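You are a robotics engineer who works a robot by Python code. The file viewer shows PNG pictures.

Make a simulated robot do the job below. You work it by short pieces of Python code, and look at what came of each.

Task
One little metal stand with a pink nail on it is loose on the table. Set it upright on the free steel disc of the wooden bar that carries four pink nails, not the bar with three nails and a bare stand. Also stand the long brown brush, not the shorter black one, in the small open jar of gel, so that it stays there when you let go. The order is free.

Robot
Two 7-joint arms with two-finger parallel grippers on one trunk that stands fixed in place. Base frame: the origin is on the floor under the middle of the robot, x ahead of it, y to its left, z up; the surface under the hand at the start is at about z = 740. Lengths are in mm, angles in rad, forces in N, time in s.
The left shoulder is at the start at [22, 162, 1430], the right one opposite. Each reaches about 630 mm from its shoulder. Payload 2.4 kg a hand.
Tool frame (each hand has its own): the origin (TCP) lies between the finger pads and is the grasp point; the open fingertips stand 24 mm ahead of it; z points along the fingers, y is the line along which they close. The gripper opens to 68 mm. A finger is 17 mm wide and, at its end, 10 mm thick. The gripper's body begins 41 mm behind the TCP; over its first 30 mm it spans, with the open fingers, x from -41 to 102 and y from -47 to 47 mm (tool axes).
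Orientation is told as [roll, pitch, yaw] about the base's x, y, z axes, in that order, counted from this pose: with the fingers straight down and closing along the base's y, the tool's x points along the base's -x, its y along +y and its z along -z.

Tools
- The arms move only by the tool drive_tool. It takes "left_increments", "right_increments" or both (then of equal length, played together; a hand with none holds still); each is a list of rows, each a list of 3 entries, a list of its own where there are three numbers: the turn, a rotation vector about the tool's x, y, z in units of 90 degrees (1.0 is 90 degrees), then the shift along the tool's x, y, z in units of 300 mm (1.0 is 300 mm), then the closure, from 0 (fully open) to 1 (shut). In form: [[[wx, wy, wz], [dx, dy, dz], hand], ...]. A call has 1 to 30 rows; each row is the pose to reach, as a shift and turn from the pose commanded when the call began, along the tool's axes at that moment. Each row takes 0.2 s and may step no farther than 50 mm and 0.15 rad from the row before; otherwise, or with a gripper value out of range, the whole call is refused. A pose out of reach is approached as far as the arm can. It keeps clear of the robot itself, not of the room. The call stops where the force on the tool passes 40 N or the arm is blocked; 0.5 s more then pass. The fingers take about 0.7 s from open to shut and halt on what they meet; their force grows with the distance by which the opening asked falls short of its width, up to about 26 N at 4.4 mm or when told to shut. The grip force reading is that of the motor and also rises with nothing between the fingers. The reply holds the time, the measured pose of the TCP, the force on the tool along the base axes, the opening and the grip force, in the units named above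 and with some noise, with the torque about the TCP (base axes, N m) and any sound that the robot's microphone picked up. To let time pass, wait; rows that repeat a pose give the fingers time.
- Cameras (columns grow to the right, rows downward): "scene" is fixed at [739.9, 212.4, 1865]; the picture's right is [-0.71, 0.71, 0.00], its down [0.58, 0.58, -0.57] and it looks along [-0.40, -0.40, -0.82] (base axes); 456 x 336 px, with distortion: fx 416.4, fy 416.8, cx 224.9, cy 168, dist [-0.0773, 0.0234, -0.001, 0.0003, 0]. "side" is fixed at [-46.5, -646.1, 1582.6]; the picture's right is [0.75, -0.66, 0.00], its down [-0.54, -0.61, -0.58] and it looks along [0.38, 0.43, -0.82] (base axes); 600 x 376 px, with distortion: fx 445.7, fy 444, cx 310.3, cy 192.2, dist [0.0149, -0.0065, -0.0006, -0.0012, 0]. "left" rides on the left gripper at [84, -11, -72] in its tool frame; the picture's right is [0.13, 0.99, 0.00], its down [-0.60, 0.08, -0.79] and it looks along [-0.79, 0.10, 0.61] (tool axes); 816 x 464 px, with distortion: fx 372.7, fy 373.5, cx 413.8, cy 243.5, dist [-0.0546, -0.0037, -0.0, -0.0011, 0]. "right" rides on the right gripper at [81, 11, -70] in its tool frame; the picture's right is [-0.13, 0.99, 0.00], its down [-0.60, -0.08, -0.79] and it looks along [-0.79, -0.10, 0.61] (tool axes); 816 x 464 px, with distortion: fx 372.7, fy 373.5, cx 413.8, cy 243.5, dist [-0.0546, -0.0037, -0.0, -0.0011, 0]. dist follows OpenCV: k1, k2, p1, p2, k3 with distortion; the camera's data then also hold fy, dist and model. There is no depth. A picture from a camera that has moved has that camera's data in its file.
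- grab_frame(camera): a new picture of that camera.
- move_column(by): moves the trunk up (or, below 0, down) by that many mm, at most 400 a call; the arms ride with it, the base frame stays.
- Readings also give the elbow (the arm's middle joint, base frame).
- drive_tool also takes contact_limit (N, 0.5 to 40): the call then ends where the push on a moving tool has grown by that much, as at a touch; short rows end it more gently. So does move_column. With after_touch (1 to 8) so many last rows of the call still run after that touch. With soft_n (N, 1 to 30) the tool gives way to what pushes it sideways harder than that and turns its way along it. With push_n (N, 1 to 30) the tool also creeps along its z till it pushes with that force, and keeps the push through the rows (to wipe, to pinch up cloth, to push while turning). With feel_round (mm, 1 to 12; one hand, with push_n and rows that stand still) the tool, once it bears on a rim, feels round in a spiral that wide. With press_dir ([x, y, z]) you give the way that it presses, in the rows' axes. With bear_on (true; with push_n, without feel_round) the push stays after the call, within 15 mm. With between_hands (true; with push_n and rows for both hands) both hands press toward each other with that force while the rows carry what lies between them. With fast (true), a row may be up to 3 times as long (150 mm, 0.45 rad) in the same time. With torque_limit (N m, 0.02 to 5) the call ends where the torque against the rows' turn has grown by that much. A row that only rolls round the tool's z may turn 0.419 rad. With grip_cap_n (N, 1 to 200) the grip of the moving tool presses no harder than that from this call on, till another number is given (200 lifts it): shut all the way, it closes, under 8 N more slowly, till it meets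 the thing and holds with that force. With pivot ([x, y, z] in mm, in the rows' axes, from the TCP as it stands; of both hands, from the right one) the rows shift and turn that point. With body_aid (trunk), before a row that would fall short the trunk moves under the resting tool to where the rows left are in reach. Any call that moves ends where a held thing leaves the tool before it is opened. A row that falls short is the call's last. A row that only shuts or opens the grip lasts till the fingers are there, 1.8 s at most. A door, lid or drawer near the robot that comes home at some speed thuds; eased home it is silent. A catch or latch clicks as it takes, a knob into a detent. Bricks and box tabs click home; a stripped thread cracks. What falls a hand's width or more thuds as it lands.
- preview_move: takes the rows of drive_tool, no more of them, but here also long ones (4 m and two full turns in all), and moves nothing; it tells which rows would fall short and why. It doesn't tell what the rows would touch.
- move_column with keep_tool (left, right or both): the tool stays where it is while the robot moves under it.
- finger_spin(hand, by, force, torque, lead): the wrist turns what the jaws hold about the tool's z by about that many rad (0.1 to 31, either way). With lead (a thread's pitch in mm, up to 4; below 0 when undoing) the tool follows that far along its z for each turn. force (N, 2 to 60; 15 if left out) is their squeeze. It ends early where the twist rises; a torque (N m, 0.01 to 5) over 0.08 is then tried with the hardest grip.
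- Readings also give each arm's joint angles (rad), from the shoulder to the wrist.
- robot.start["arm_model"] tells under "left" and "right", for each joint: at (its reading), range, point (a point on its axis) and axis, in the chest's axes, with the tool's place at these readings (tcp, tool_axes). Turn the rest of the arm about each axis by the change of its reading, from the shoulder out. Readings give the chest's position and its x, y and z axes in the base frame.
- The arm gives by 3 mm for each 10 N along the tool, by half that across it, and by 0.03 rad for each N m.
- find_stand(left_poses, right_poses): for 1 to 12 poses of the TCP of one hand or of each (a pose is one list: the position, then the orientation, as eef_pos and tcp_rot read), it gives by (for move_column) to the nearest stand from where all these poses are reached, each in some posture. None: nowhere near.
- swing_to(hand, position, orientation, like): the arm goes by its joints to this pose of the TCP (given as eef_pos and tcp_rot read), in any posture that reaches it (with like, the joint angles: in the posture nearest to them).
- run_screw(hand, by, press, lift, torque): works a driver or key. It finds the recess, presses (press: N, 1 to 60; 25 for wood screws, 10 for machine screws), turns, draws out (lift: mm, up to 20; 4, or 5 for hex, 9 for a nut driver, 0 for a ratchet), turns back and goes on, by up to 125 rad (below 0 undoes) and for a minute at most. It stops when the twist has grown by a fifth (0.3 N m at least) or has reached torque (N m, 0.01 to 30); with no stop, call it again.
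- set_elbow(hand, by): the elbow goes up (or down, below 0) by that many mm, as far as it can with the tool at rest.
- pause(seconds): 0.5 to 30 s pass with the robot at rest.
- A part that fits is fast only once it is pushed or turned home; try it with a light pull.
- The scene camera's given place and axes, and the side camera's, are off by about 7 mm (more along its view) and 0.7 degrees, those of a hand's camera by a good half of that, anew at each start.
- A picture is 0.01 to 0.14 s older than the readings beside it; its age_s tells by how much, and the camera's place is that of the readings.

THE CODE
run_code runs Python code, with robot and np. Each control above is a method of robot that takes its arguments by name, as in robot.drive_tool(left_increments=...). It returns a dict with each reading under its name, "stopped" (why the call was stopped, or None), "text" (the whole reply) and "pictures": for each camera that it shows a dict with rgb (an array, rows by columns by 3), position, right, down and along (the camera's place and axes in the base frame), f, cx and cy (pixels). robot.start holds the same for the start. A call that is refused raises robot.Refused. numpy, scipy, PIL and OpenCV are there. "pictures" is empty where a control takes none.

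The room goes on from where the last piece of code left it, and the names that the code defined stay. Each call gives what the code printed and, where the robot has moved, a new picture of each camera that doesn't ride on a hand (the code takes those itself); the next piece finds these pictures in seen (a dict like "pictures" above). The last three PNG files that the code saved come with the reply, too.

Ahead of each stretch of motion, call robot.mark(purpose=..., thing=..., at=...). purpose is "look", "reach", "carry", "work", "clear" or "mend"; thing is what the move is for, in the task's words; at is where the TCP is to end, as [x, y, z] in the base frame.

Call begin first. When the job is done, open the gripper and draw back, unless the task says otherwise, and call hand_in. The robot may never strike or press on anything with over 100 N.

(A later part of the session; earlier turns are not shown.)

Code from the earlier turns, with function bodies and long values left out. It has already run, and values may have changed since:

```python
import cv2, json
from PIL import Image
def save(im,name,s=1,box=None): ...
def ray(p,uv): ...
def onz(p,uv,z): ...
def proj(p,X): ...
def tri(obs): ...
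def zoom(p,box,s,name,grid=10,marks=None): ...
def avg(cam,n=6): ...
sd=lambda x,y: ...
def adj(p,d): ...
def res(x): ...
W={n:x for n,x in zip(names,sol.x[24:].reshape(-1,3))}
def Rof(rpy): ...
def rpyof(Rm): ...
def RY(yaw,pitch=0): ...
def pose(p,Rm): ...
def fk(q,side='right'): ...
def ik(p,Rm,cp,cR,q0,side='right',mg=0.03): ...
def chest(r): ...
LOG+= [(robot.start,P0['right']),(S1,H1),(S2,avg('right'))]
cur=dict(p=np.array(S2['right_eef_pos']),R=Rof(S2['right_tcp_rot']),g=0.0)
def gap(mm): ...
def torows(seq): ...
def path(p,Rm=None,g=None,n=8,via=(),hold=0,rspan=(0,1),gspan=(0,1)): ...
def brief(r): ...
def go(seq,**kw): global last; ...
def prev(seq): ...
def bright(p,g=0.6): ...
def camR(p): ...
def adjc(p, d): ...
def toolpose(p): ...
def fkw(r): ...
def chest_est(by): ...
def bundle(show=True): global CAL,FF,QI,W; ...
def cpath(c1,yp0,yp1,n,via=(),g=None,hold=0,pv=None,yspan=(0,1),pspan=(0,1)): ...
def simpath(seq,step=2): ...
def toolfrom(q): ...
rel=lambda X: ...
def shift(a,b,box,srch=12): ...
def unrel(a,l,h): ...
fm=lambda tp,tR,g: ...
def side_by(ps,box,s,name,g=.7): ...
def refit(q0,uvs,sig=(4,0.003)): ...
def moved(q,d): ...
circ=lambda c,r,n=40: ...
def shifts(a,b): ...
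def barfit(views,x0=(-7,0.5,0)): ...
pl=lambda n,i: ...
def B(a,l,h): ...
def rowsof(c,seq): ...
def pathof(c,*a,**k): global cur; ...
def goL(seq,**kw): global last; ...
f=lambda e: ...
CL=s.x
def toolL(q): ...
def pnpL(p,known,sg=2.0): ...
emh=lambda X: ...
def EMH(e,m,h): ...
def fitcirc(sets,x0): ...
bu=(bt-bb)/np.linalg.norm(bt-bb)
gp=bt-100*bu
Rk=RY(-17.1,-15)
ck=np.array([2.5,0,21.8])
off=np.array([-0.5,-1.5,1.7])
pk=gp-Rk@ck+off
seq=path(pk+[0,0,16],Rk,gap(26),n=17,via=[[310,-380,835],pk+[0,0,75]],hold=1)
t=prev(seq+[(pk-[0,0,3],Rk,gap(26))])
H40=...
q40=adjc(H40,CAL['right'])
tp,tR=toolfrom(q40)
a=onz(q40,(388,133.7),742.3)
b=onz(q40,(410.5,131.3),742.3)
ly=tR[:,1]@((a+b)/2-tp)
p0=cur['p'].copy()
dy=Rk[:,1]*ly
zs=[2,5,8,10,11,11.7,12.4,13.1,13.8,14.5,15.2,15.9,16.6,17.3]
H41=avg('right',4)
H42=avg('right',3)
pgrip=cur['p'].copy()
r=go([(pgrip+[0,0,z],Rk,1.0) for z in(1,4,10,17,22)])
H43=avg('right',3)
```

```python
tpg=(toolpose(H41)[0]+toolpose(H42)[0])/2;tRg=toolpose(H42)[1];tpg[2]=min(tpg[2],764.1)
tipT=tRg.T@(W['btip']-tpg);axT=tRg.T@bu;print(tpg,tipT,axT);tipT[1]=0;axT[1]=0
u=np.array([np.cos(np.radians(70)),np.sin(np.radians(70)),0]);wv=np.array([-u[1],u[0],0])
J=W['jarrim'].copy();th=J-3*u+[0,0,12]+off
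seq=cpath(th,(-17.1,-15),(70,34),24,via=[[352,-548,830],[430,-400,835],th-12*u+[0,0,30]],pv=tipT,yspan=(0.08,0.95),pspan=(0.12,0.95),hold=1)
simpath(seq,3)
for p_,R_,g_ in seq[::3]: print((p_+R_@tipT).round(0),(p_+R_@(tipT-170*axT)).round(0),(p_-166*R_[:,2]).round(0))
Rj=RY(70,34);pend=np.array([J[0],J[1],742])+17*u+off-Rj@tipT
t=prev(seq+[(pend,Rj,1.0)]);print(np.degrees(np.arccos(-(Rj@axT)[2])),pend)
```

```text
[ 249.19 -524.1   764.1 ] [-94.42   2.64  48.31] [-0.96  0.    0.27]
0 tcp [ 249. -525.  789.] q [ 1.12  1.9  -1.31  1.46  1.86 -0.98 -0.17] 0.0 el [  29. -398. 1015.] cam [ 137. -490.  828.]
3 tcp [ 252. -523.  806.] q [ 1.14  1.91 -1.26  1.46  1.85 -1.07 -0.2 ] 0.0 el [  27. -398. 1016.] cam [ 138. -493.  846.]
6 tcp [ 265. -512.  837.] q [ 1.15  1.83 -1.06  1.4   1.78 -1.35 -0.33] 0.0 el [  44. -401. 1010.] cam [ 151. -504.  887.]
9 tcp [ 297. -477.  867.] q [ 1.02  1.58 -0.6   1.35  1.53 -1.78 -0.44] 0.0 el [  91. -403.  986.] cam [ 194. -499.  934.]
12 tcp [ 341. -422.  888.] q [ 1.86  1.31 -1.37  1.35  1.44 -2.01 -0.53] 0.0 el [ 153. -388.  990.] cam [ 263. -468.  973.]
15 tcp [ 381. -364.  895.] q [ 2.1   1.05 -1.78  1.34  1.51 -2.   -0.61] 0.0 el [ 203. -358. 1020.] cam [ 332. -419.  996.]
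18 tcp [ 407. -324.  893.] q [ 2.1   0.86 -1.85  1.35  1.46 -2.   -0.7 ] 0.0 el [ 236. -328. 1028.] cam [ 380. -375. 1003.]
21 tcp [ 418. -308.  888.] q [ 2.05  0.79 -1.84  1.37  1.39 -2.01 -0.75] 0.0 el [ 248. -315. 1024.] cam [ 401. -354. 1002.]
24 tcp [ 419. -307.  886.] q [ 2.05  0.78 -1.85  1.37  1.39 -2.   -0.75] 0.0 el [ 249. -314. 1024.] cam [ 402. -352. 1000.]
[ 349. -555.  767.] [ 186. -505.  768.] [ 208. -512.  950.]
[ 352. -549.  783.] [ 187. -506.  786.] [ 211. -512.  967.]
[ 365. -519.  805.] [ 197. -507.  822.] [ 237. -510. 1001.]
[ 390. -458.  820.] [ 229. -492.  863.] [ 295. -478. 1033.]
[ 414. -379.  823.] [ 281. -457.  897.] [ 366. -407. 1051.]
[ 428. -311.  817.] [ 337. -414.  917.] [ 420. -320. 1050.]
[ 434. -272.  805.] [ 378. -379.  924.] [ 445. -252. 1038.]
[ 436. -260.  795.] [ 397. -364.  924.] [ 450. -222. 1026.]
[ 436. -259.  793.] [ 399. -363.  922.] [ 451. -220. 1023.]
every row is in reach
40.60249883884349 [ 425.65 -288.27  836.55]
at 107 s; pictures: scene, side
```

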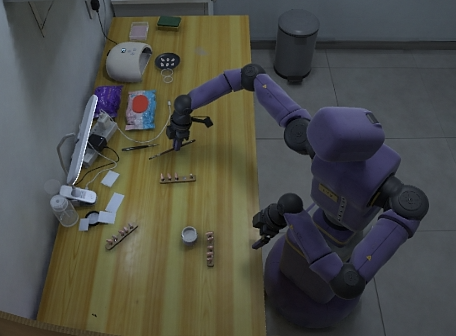

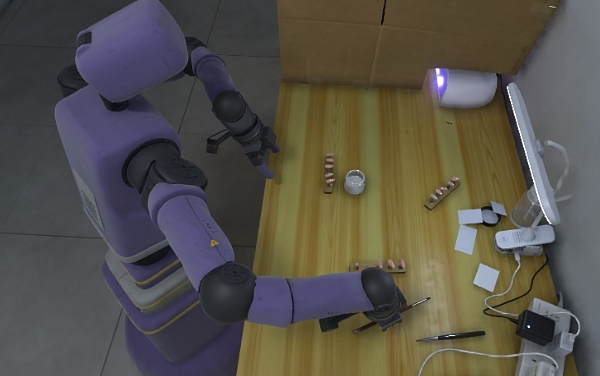

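```python
robot.mark(purpose='carry',thing='long brown brush',at=pend.round(1).tolist())
r=go(seq)
H44=avg('right',4);LOG.append((r,H44));HL44=avg('left',6);S44=avg('scene',6);D44=avg('side',6)
tp,tR=toolpose(H44);tipW=tp+tR@tipT;print(tipW,(tipW-J)@u,(tipW-J)@wv)
ql=adjc(HL44,CL)
zoom(bright(HL44,.7),(310,175,450,315),7,'a.png',10,proj(ql,circ(J,20)+[tipW-s*(tR@axT) for s in(0,20,40,60)]))
zoom(bright(H44,.75),(320,100,520,310),5,'b.png',10,proj(adjc(H44,CAL['right']),circ(J,20)+[tipW]))
```

```text
time: 112.3
right_eef_pos: [419.9, -306.2, 886.7]
right_tcp_rot: [-0.004, 0.584, 1.224]
right_force: [0.8, -0.3, 0.1]
right_ft_torque: [0.0, -0.04, 0.02]
right_opening: 6.8
right_grip_force: 19.9
right_joint angles: [2.215, 0.754, -2.084, 1.401, 1.543, -1.892, -0.721]
right_elbow: [242.5, -310.2, 1048.0]
right joints allow a turn about the tool's z of: [3.665, -2.269]
chest position: [53.2, -1.9, 978.8]
stopped None cmd [ 418.81 -307.07  885.59] [0.0, 0.593, 1.222]
[ 437.11 -257.01  793.7 ] -2.54396038805145 -0.11677785961932295
at 112 s; pictures: scene, side, a.png, b.png
```

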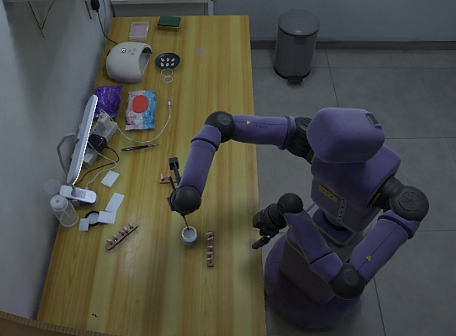

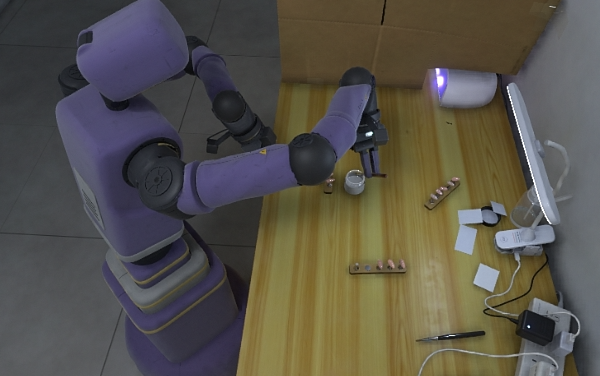

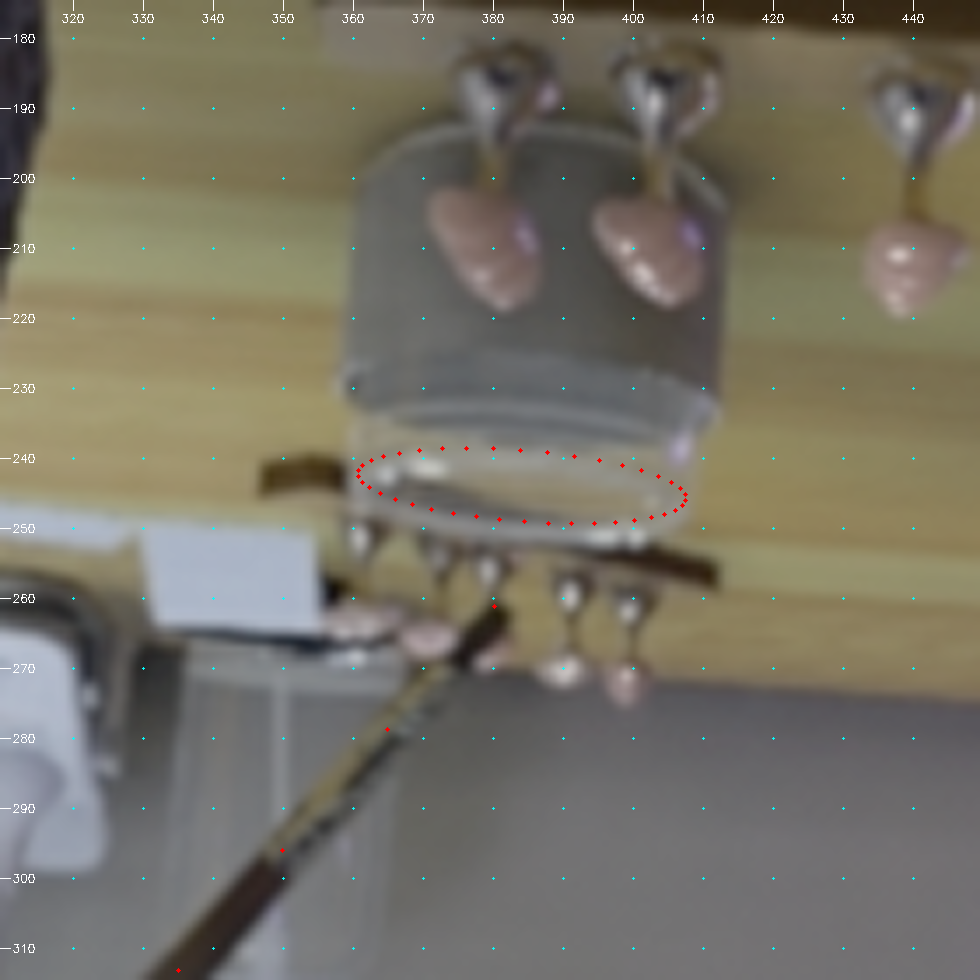

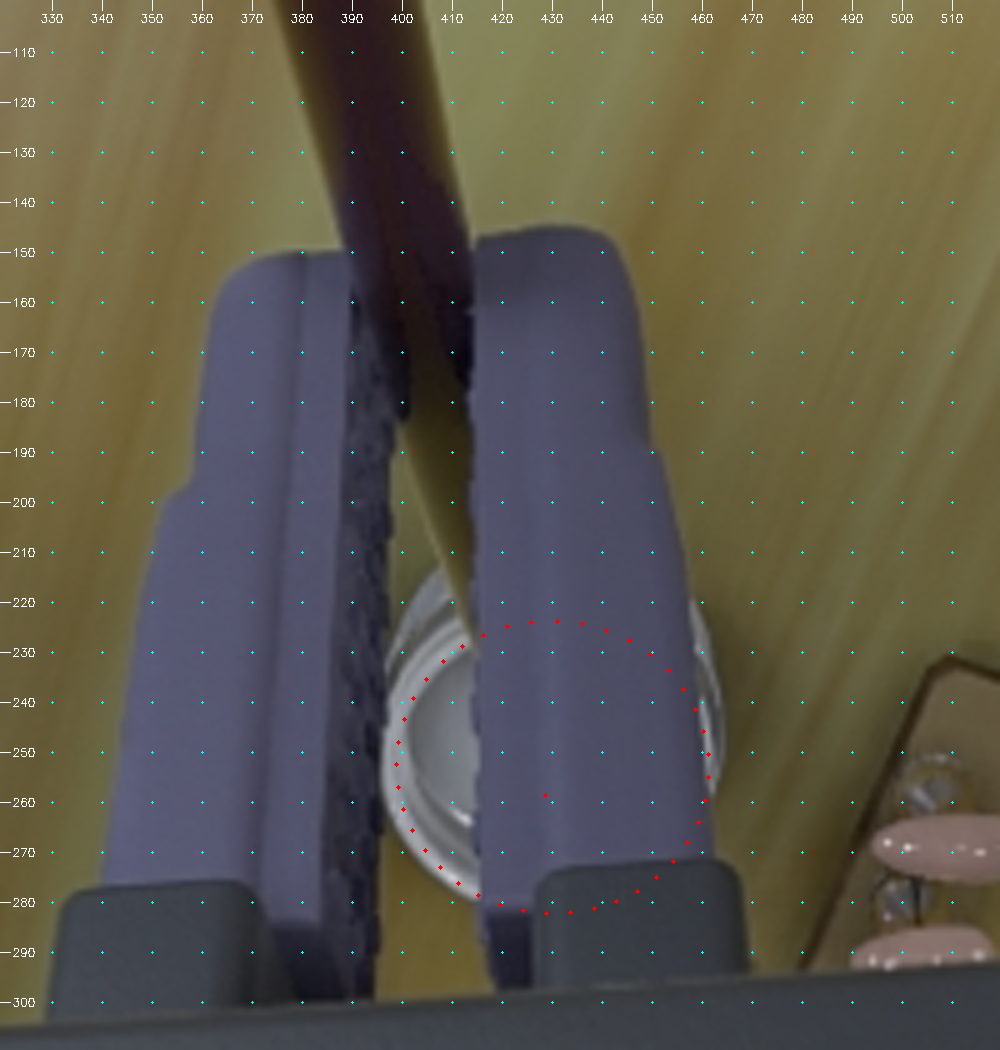

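```python
t0=cur['p']+cur['R']@tipT;offt=t0-(J*[1,1,0]+(-1.7)*u+[0,0,793.5])
wp=[(-1.5,792,34.3),(-0.5,788,35),(1,783,36),(3,778,37),(5,773,37.7),(7,768,38),(9,764,38),(10.5,760.5,38),(12,757,38),(13.3,753.5,38),(14.4,750.5,38),(15.2,748.5,38),(15.6,747,38)]+[(15.8,z,38) for z in np.arange(746,739.9,-0.8)]
seq=[(J*[1,1,0]+a*u+[0,0,z]+offt-RY(70,p)@tipT,RY(70,p),1.0) for a,z,p in wp];print(len(seq))
t=prev(seq)
if 'every row is in reach' in t:
    robot.mark(purpose='carry',thing='long brown brush',at=seq[-4][0].round(1).tolist())
    r=go(seq,contact_limit=2.0)
    H45=avg('right',4);LOG.append((r,H45));HL45=avg('left',6)
    tp,tR=toolpose(H45);tipW=tp+tR@tipT;print(tipW,(tipW-J)@u,(tipW-J)@wv,np.degrees(np.arccos(-(tR@axT)[2])))
    ql=adjc(HL45,CL)
    zoom(bright(HL45,.7),(310,175,450,315),7,'a.png',10,proj(ql,[tipW-s*(tR@axT) for s in(0,20,40,60)]))
    zoom(bright(H45,.75),(320,100,520,310),5,'b.png',10,proj(adjc(H45,CAL['right']),circ(J,20)+[tipW]))
    print('jar',shift(HL44,HL45,(356,218,416,236),6),'bar',shift(HL44,HL45,(425,172,500,225),6))
```

```text
21
every row is in reach
time: 116.4
right_eef_pos: [429.0, -282.3, 841.2]
right_tcp_rot: [-0.003, 0.657, 1.221]
right_force: [-0.5, 0.1, 0.4]
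right_ft_torque: [0.05, 0.0, 0.0]
right_opening: 6.8
right_grip_force: 20.6
right_joint angles: [2.072, 0.646, -2.094, 1.361, 1.508, -1.845, -0.616]
right_elbow: [268.6, -289.4, 1022.7]
right joints allow a turn about the tool's z of: [3.665, -2.269]
chest position: [53.1, -1.7, 978.8]
stopped in row 18 (right hand): the force on the tool changed by as much as was asked; the commanded pose now lies on the row's line, as far along as the tool got
stopped stopped in row 18 (right hand): the force on the tool changed by as much as was asked; the commanded pose now lies on the row's line, as far along as the tool got cmd [ 429.  -282.3  841.2] [-0.003, 0.657, 1.221]
[ 443.78 -240.9   743.78] 14.87731646440979 -0.8791449020304154 36.9370964310569
jar (array([ 0.  , -0.12]), 0.95) bar (array([-0.12,  0.12]), 0.98)
at 116 s; pictures: scene, side, a.png, b.png
```

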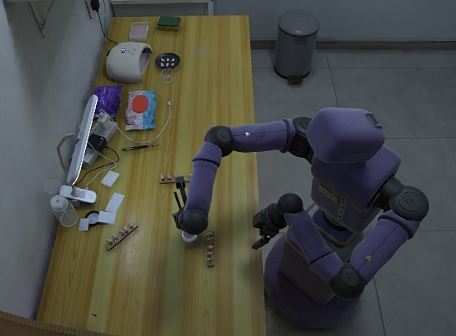

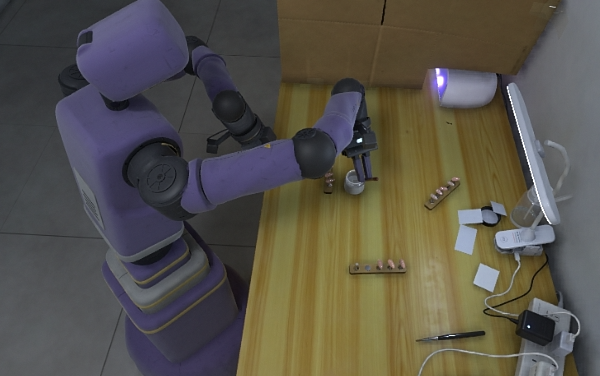

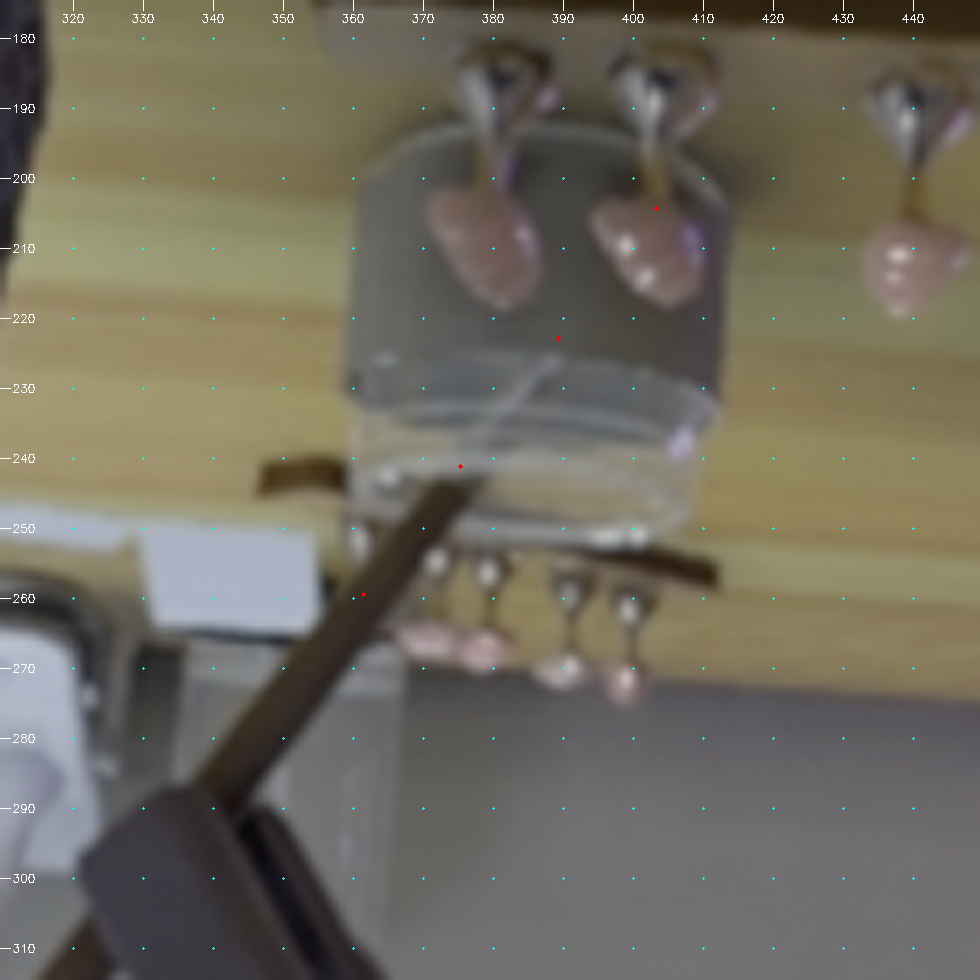

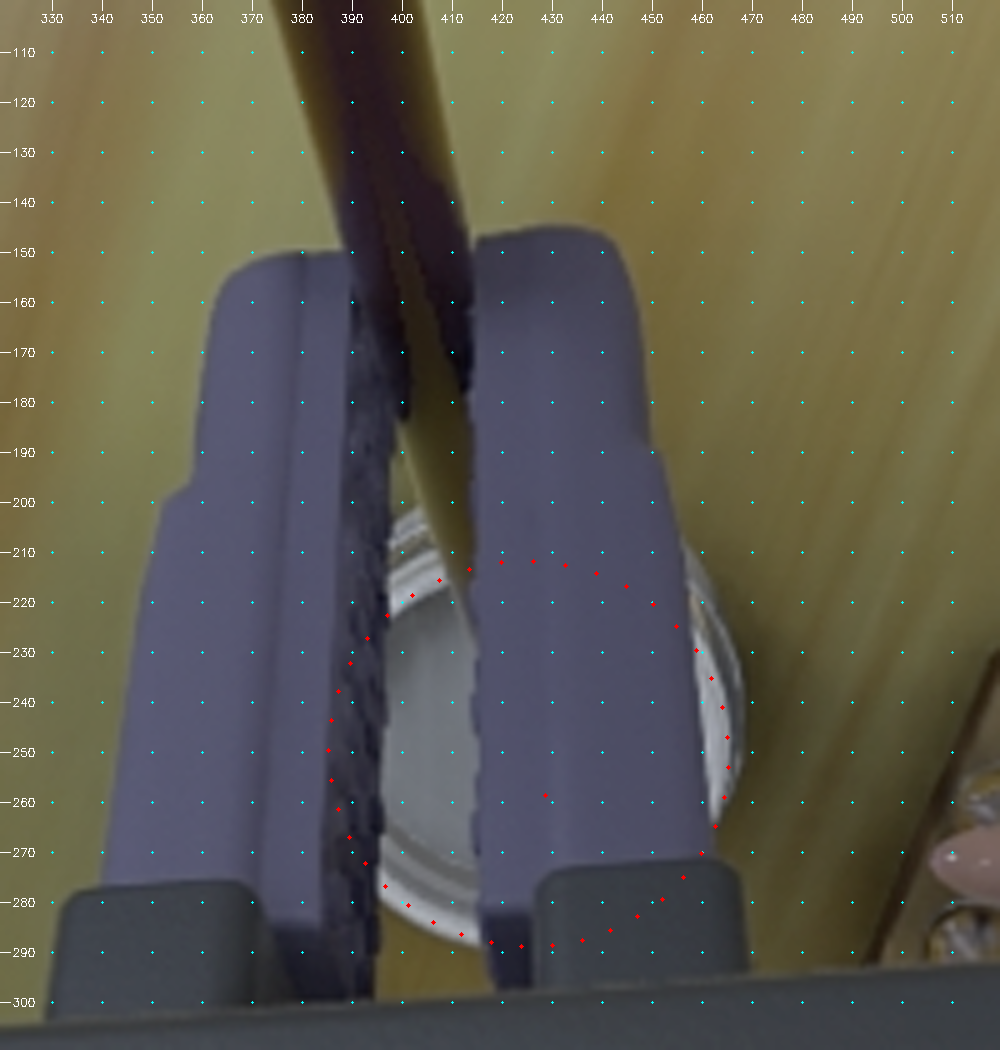

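```python
cur['R']=RY(70,38);cur['p']=J*[1,1,0]+15.8*u+[0,0,744.1]+offt-cur['R']@tipT
t0=cur['p']+cur['R']@tipT
seq=cpath(t0+1.3*u+0.5*wv+[0,0,0.2],(70,38),(70,35),4,pv=tipT,hold=1)
r=go(seq)
HL46=avg('left',4);print('jar',shift(HL44,HL46,(356,218,416,236),6))
robot.mark(purpose='clear',thing='long brown brush',at=(cur['p']-60*cur['R'][:,2]).round(1).tolist())
r=go([(cur['p'],cur['R'],gap(g)) for g in(16,30,30)])
H47=avg('right',4);LOG.append((r,H47));HL47=avg('left',6)
zoom(bright(HL46,.7),(310,175,450,315),6,'c.png',10)
zoom(bright(HL47,.7),(310,175,450,315),6,'a.png',10)
zoom(bright(H47,.75),(300,0,540,310),3,'b.png',20)
print('jar',shift(HL44,HL47,(356,218,416,236),6))
```

```text
time: 117.4
right_eef_pos: [426.5, -286.3, 839.1]
right_tcp_rot: [-0.006, 0.611, 1.22]
right_force: [0.0, 0.0, 0.3]
right_ft_torque: [0.01, 0.01, -0.02]
right_opening: 6.8
right_grip_force: 19.9
right_joint angles: [2.077, 0.688, -2.079, 1.391, 1.511, -1.819, -0.618]
right_elbow: [259.5, -296.9, 1026.5]
right joints allow a turn about the tool's z of: [3.665, -2.269]
chest position: [53.1, -1.7, 978.9]
stopped None cmd [ 425.33 -287.7   837.27] [-0.0, 0.611, 1.222]
jar (array([ 0.25, -0.12]), 0.94)
time: 118.6
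right_eef_pos: [426.2, -286.2, 839.0]
right_tcp_rot: [-0.004, 0.609, 1.222]
right_force: [-0.8, -0.3, 1.3]
right_mean force: [-0.17, 0.03, 0.31]
right_ft_torque: [-0.02, -0.03, 0.02]
right_opening: 29.9
right_grip_force: 0.1
right_joint angles: [2.077, 0.689, -2.079, 1.391, 1.513, -1.819, -0.62]
right_elbow: [259.6, -297.2, 1024.8]
right joints allow a turn about the tool's z of: [3.665, -2.269]
chest position: [53.2, -1.8, 978.8]
stopped None cmd [ 425.33 -287.7   837.27] [-0.0, 0.611, 1.222]
jar (array([ 0.  , -0.12]), 0.94)
at 119 s; pictures: scene, side, c.png, a.png, b.png
```

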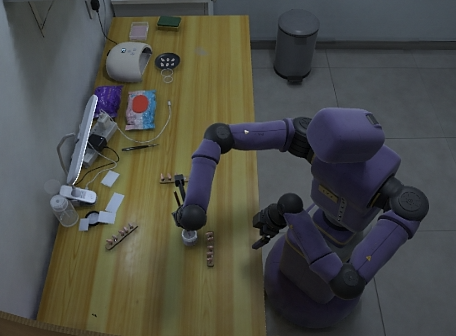

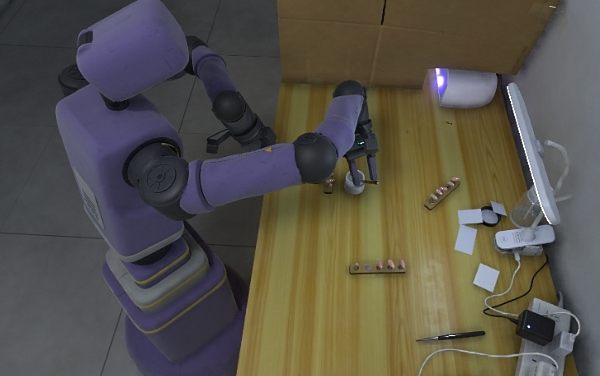

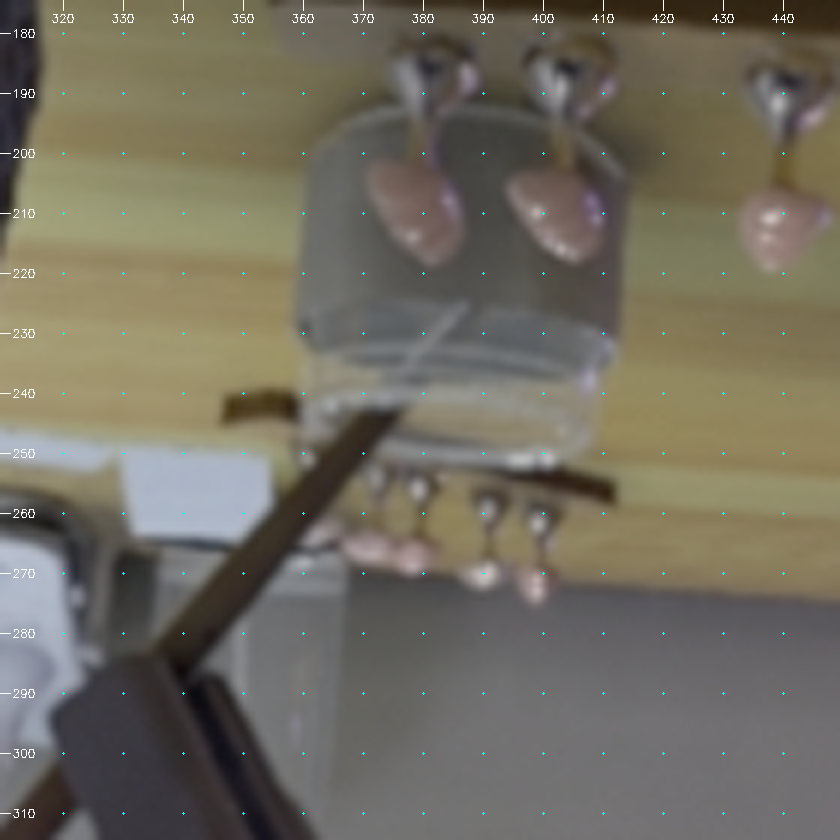

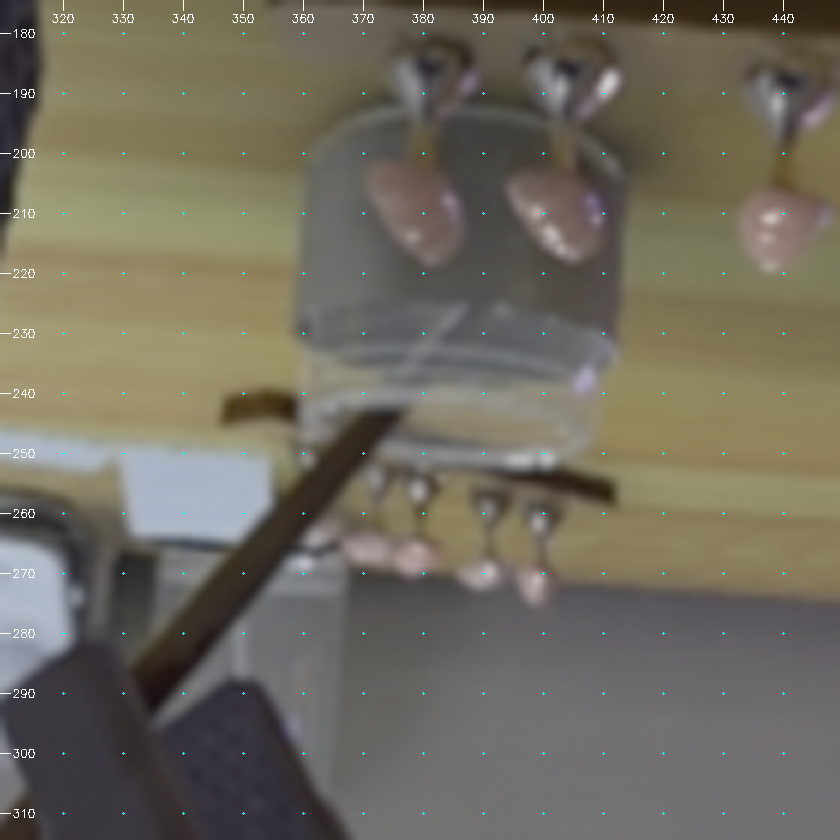

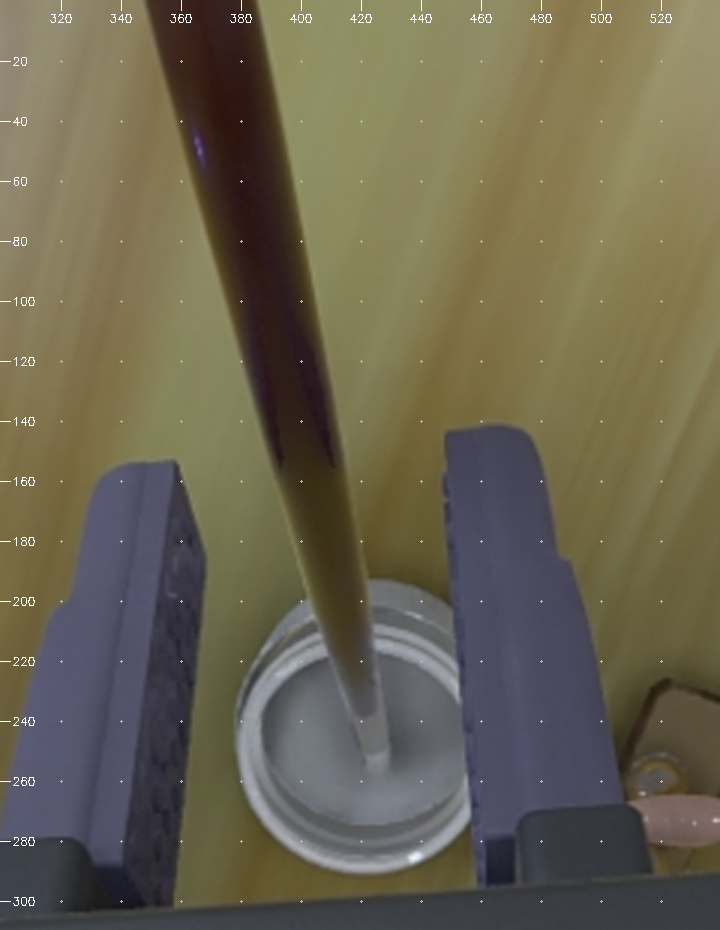

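```python
import inspect
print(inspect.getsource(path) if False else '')
print(cur)
pt=cur['p']-70*cur['R'][:,2]
print(pt)
seq=path(pt,Rm=cur['R'],g=gap(50),n=6)
print(prev(seq))
```

```text
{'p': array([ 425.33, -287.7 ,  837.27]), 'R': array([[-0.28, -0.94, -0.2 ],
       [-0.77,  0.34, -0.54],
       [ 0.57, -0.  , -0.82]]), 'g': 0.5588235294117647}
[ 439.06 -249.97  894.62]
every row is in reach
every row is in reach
at 119 s; pictures: scene, side
```

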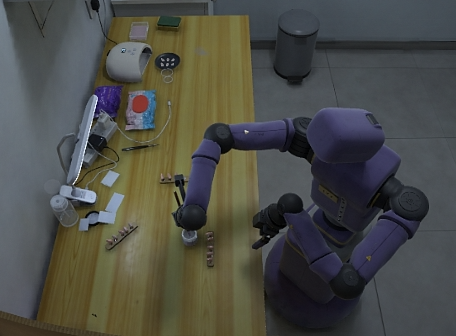

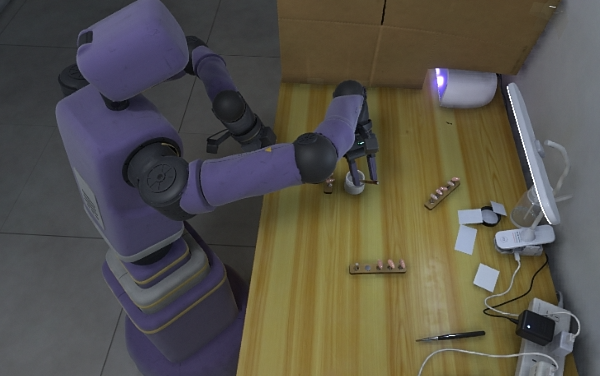

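```python
pt=cur['p']-90*cur['R'][:,2]
seq=path(pt,Rm=cur['R'],g=0.0,n=7)
t=prev(seq)
robot.mark(purpose='clear',thing='long brown brush',at=[float(v) for v in pt])
r=go(seq)
r=robot.pause(seconds=3)
print(r['text'])
HL48=avg('left',4); H48=avg('right',4)
zoom(bright(HL48,.7),(290,130,520,330),4,'a.png',0)
save(bright(H48,.7)['rgb'] if isinstance(bright(H48,.7),dict) else bright(H48,.7),'b.png',1.5)
```

```text
every row is in reach
time: 120.5
right_eef_pos: [444.1, -235.2, 911.5]
right_tcp_rot: [-0.002, 0.608, 1.224]
right_force: [-0.4, -0.5, 0.2]
right_ft_torque: [0.0, 0.01, 0.0]
right_opening: 67.7
right_grip_force: 0.2
right_joint angles: [2.224, 0.461, -2.103, 1.19, 1.693, -1.937, -0.682]
right_elbow: [271.6, -247.3, 1064.8]
right joints allow a turn about the tool's z of: [3.665, -2.269]
chest position: [53.3, -1.5, 979.0]
stopped None cmd [ 442.98 -239.19  911.  ] [-0.0, 0.611, 1.222]
time: 123.5
left_eef_pos: [309.0, -104.2, 817.7]
left_tcp_rot: [-0.001, -0.437, -0.837]
left_force: [-0.4, -0.8, -0.6]
left_mean force: [0.12, 0.11, 0.01]
left_ft_torque: [0.0, 0.0, 0.0]
left_opening: 68.0
left_grip_force: 0.2
left_joint angles: [1.609, 0.117, -1.47, 2.04, 1.084, -1.497, 1.056]
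left_elbow: [305.8, 164.7, 940.4]
right_eef_pos: [444.0, -235.2, 911.4]
right_tcp_rot: [-0.002, 0.608, 1.224]
right_force: [0.3, -0.1, 0.4]
right_mean force: [-0.02, -0.07, -0.01]
right_ft_torque: [0.03, 0.0, 0.03]
right_opening: 67.7
right_grip_force: 0.0
right_joint angles: [2.224, 0.461, -2.103, 1.192, 1.693, -1.937, -0.682]
right_elbow: [271.6, -247.3, 1064.8]
trunk travel left (down, up): [-192.0, 657.0]
chest position: [53.3, -1.4, 979.0]
chest axes: [[0.9804, 0.0002, -0.197], [0.0, 1.0, 0.0013], [0.197, -0.0012, 0.9804]]
Traceback (most recent call last):
  File "code82", line 9, in <module>
    zoom(bright(HL48,.7),(290,130,520,330),4,'a.png',0)
    ~~~~^^^^^^^^^^^^^^^^^^^^^^^^^^^^^^^^^^^^^^^^^^^^^^^
  File "code2", line 24, in zoom
    for x in range((x0//grid+1)*grid,x1,grid):
                    ~~^^~~~~
ZeroDivisionError: integer division or modulo by zero
at 123 s; pictures: scene, side
```

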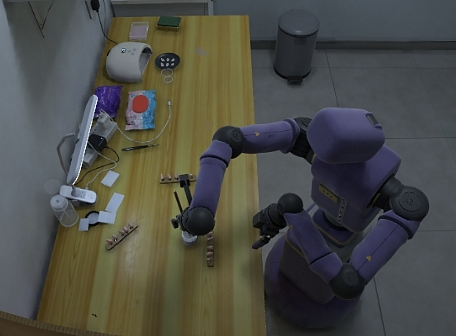

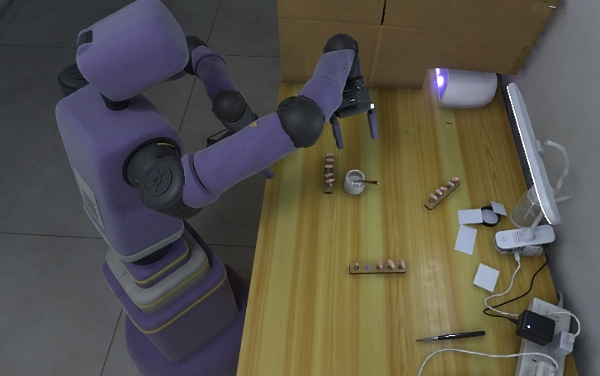

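```python
zoom(bright(HL48,.7),(250,100,600,340),3,'a.png',500)
zoom(bright(H48,.7),(0,0,816,464),1,'b.png',900)
S48=avg('side',4)
zoom(bright(S48,.7),(300,130,420,220),8,'c.png',900)
```

```text
at 123 s; pictures: a.png, b.png, c.png
```

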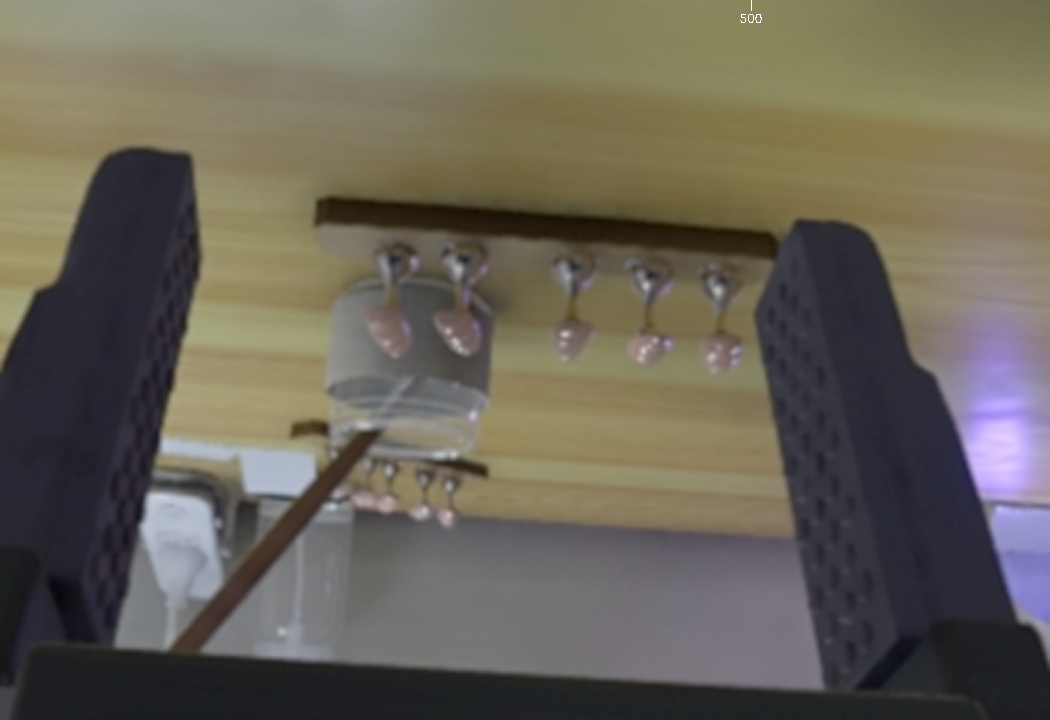

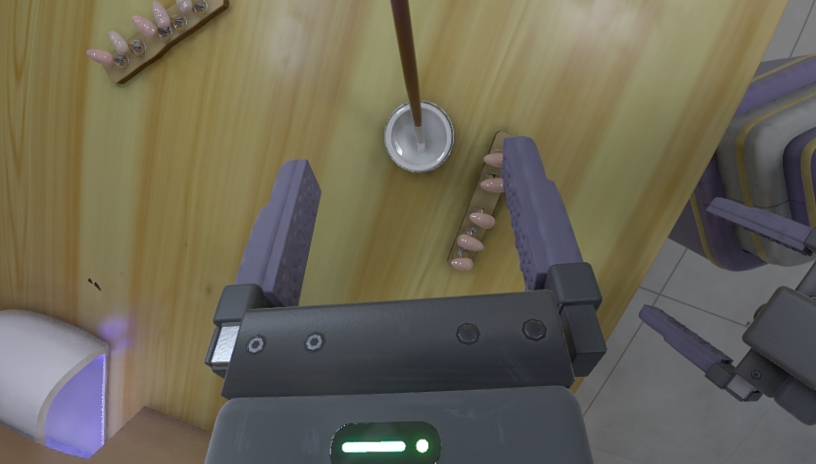

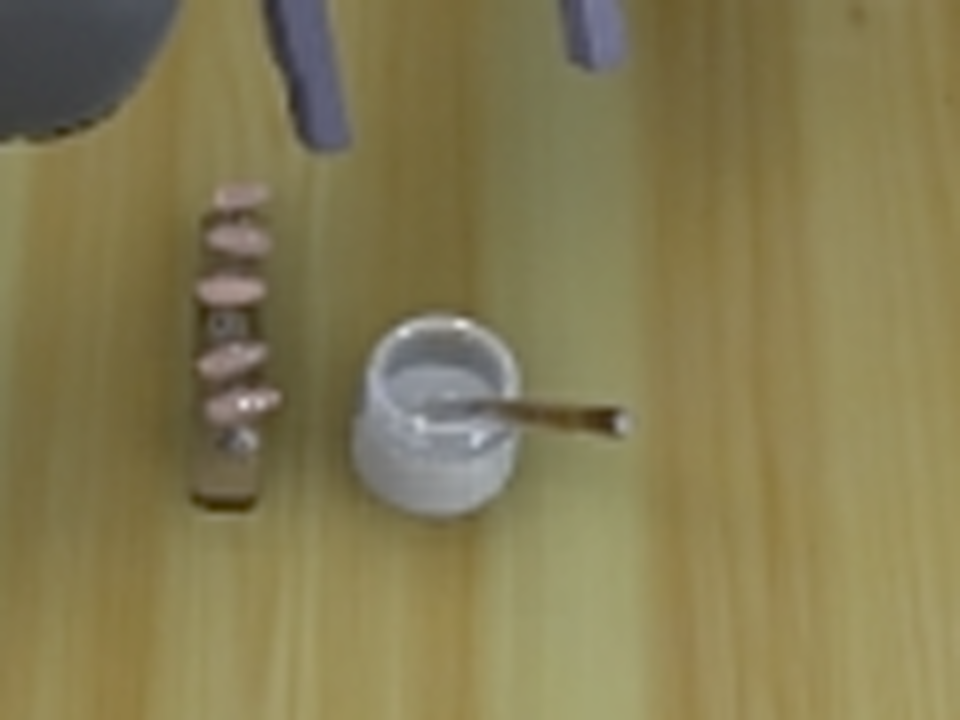

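Request:
hand_in()

```text
Handed in.
```

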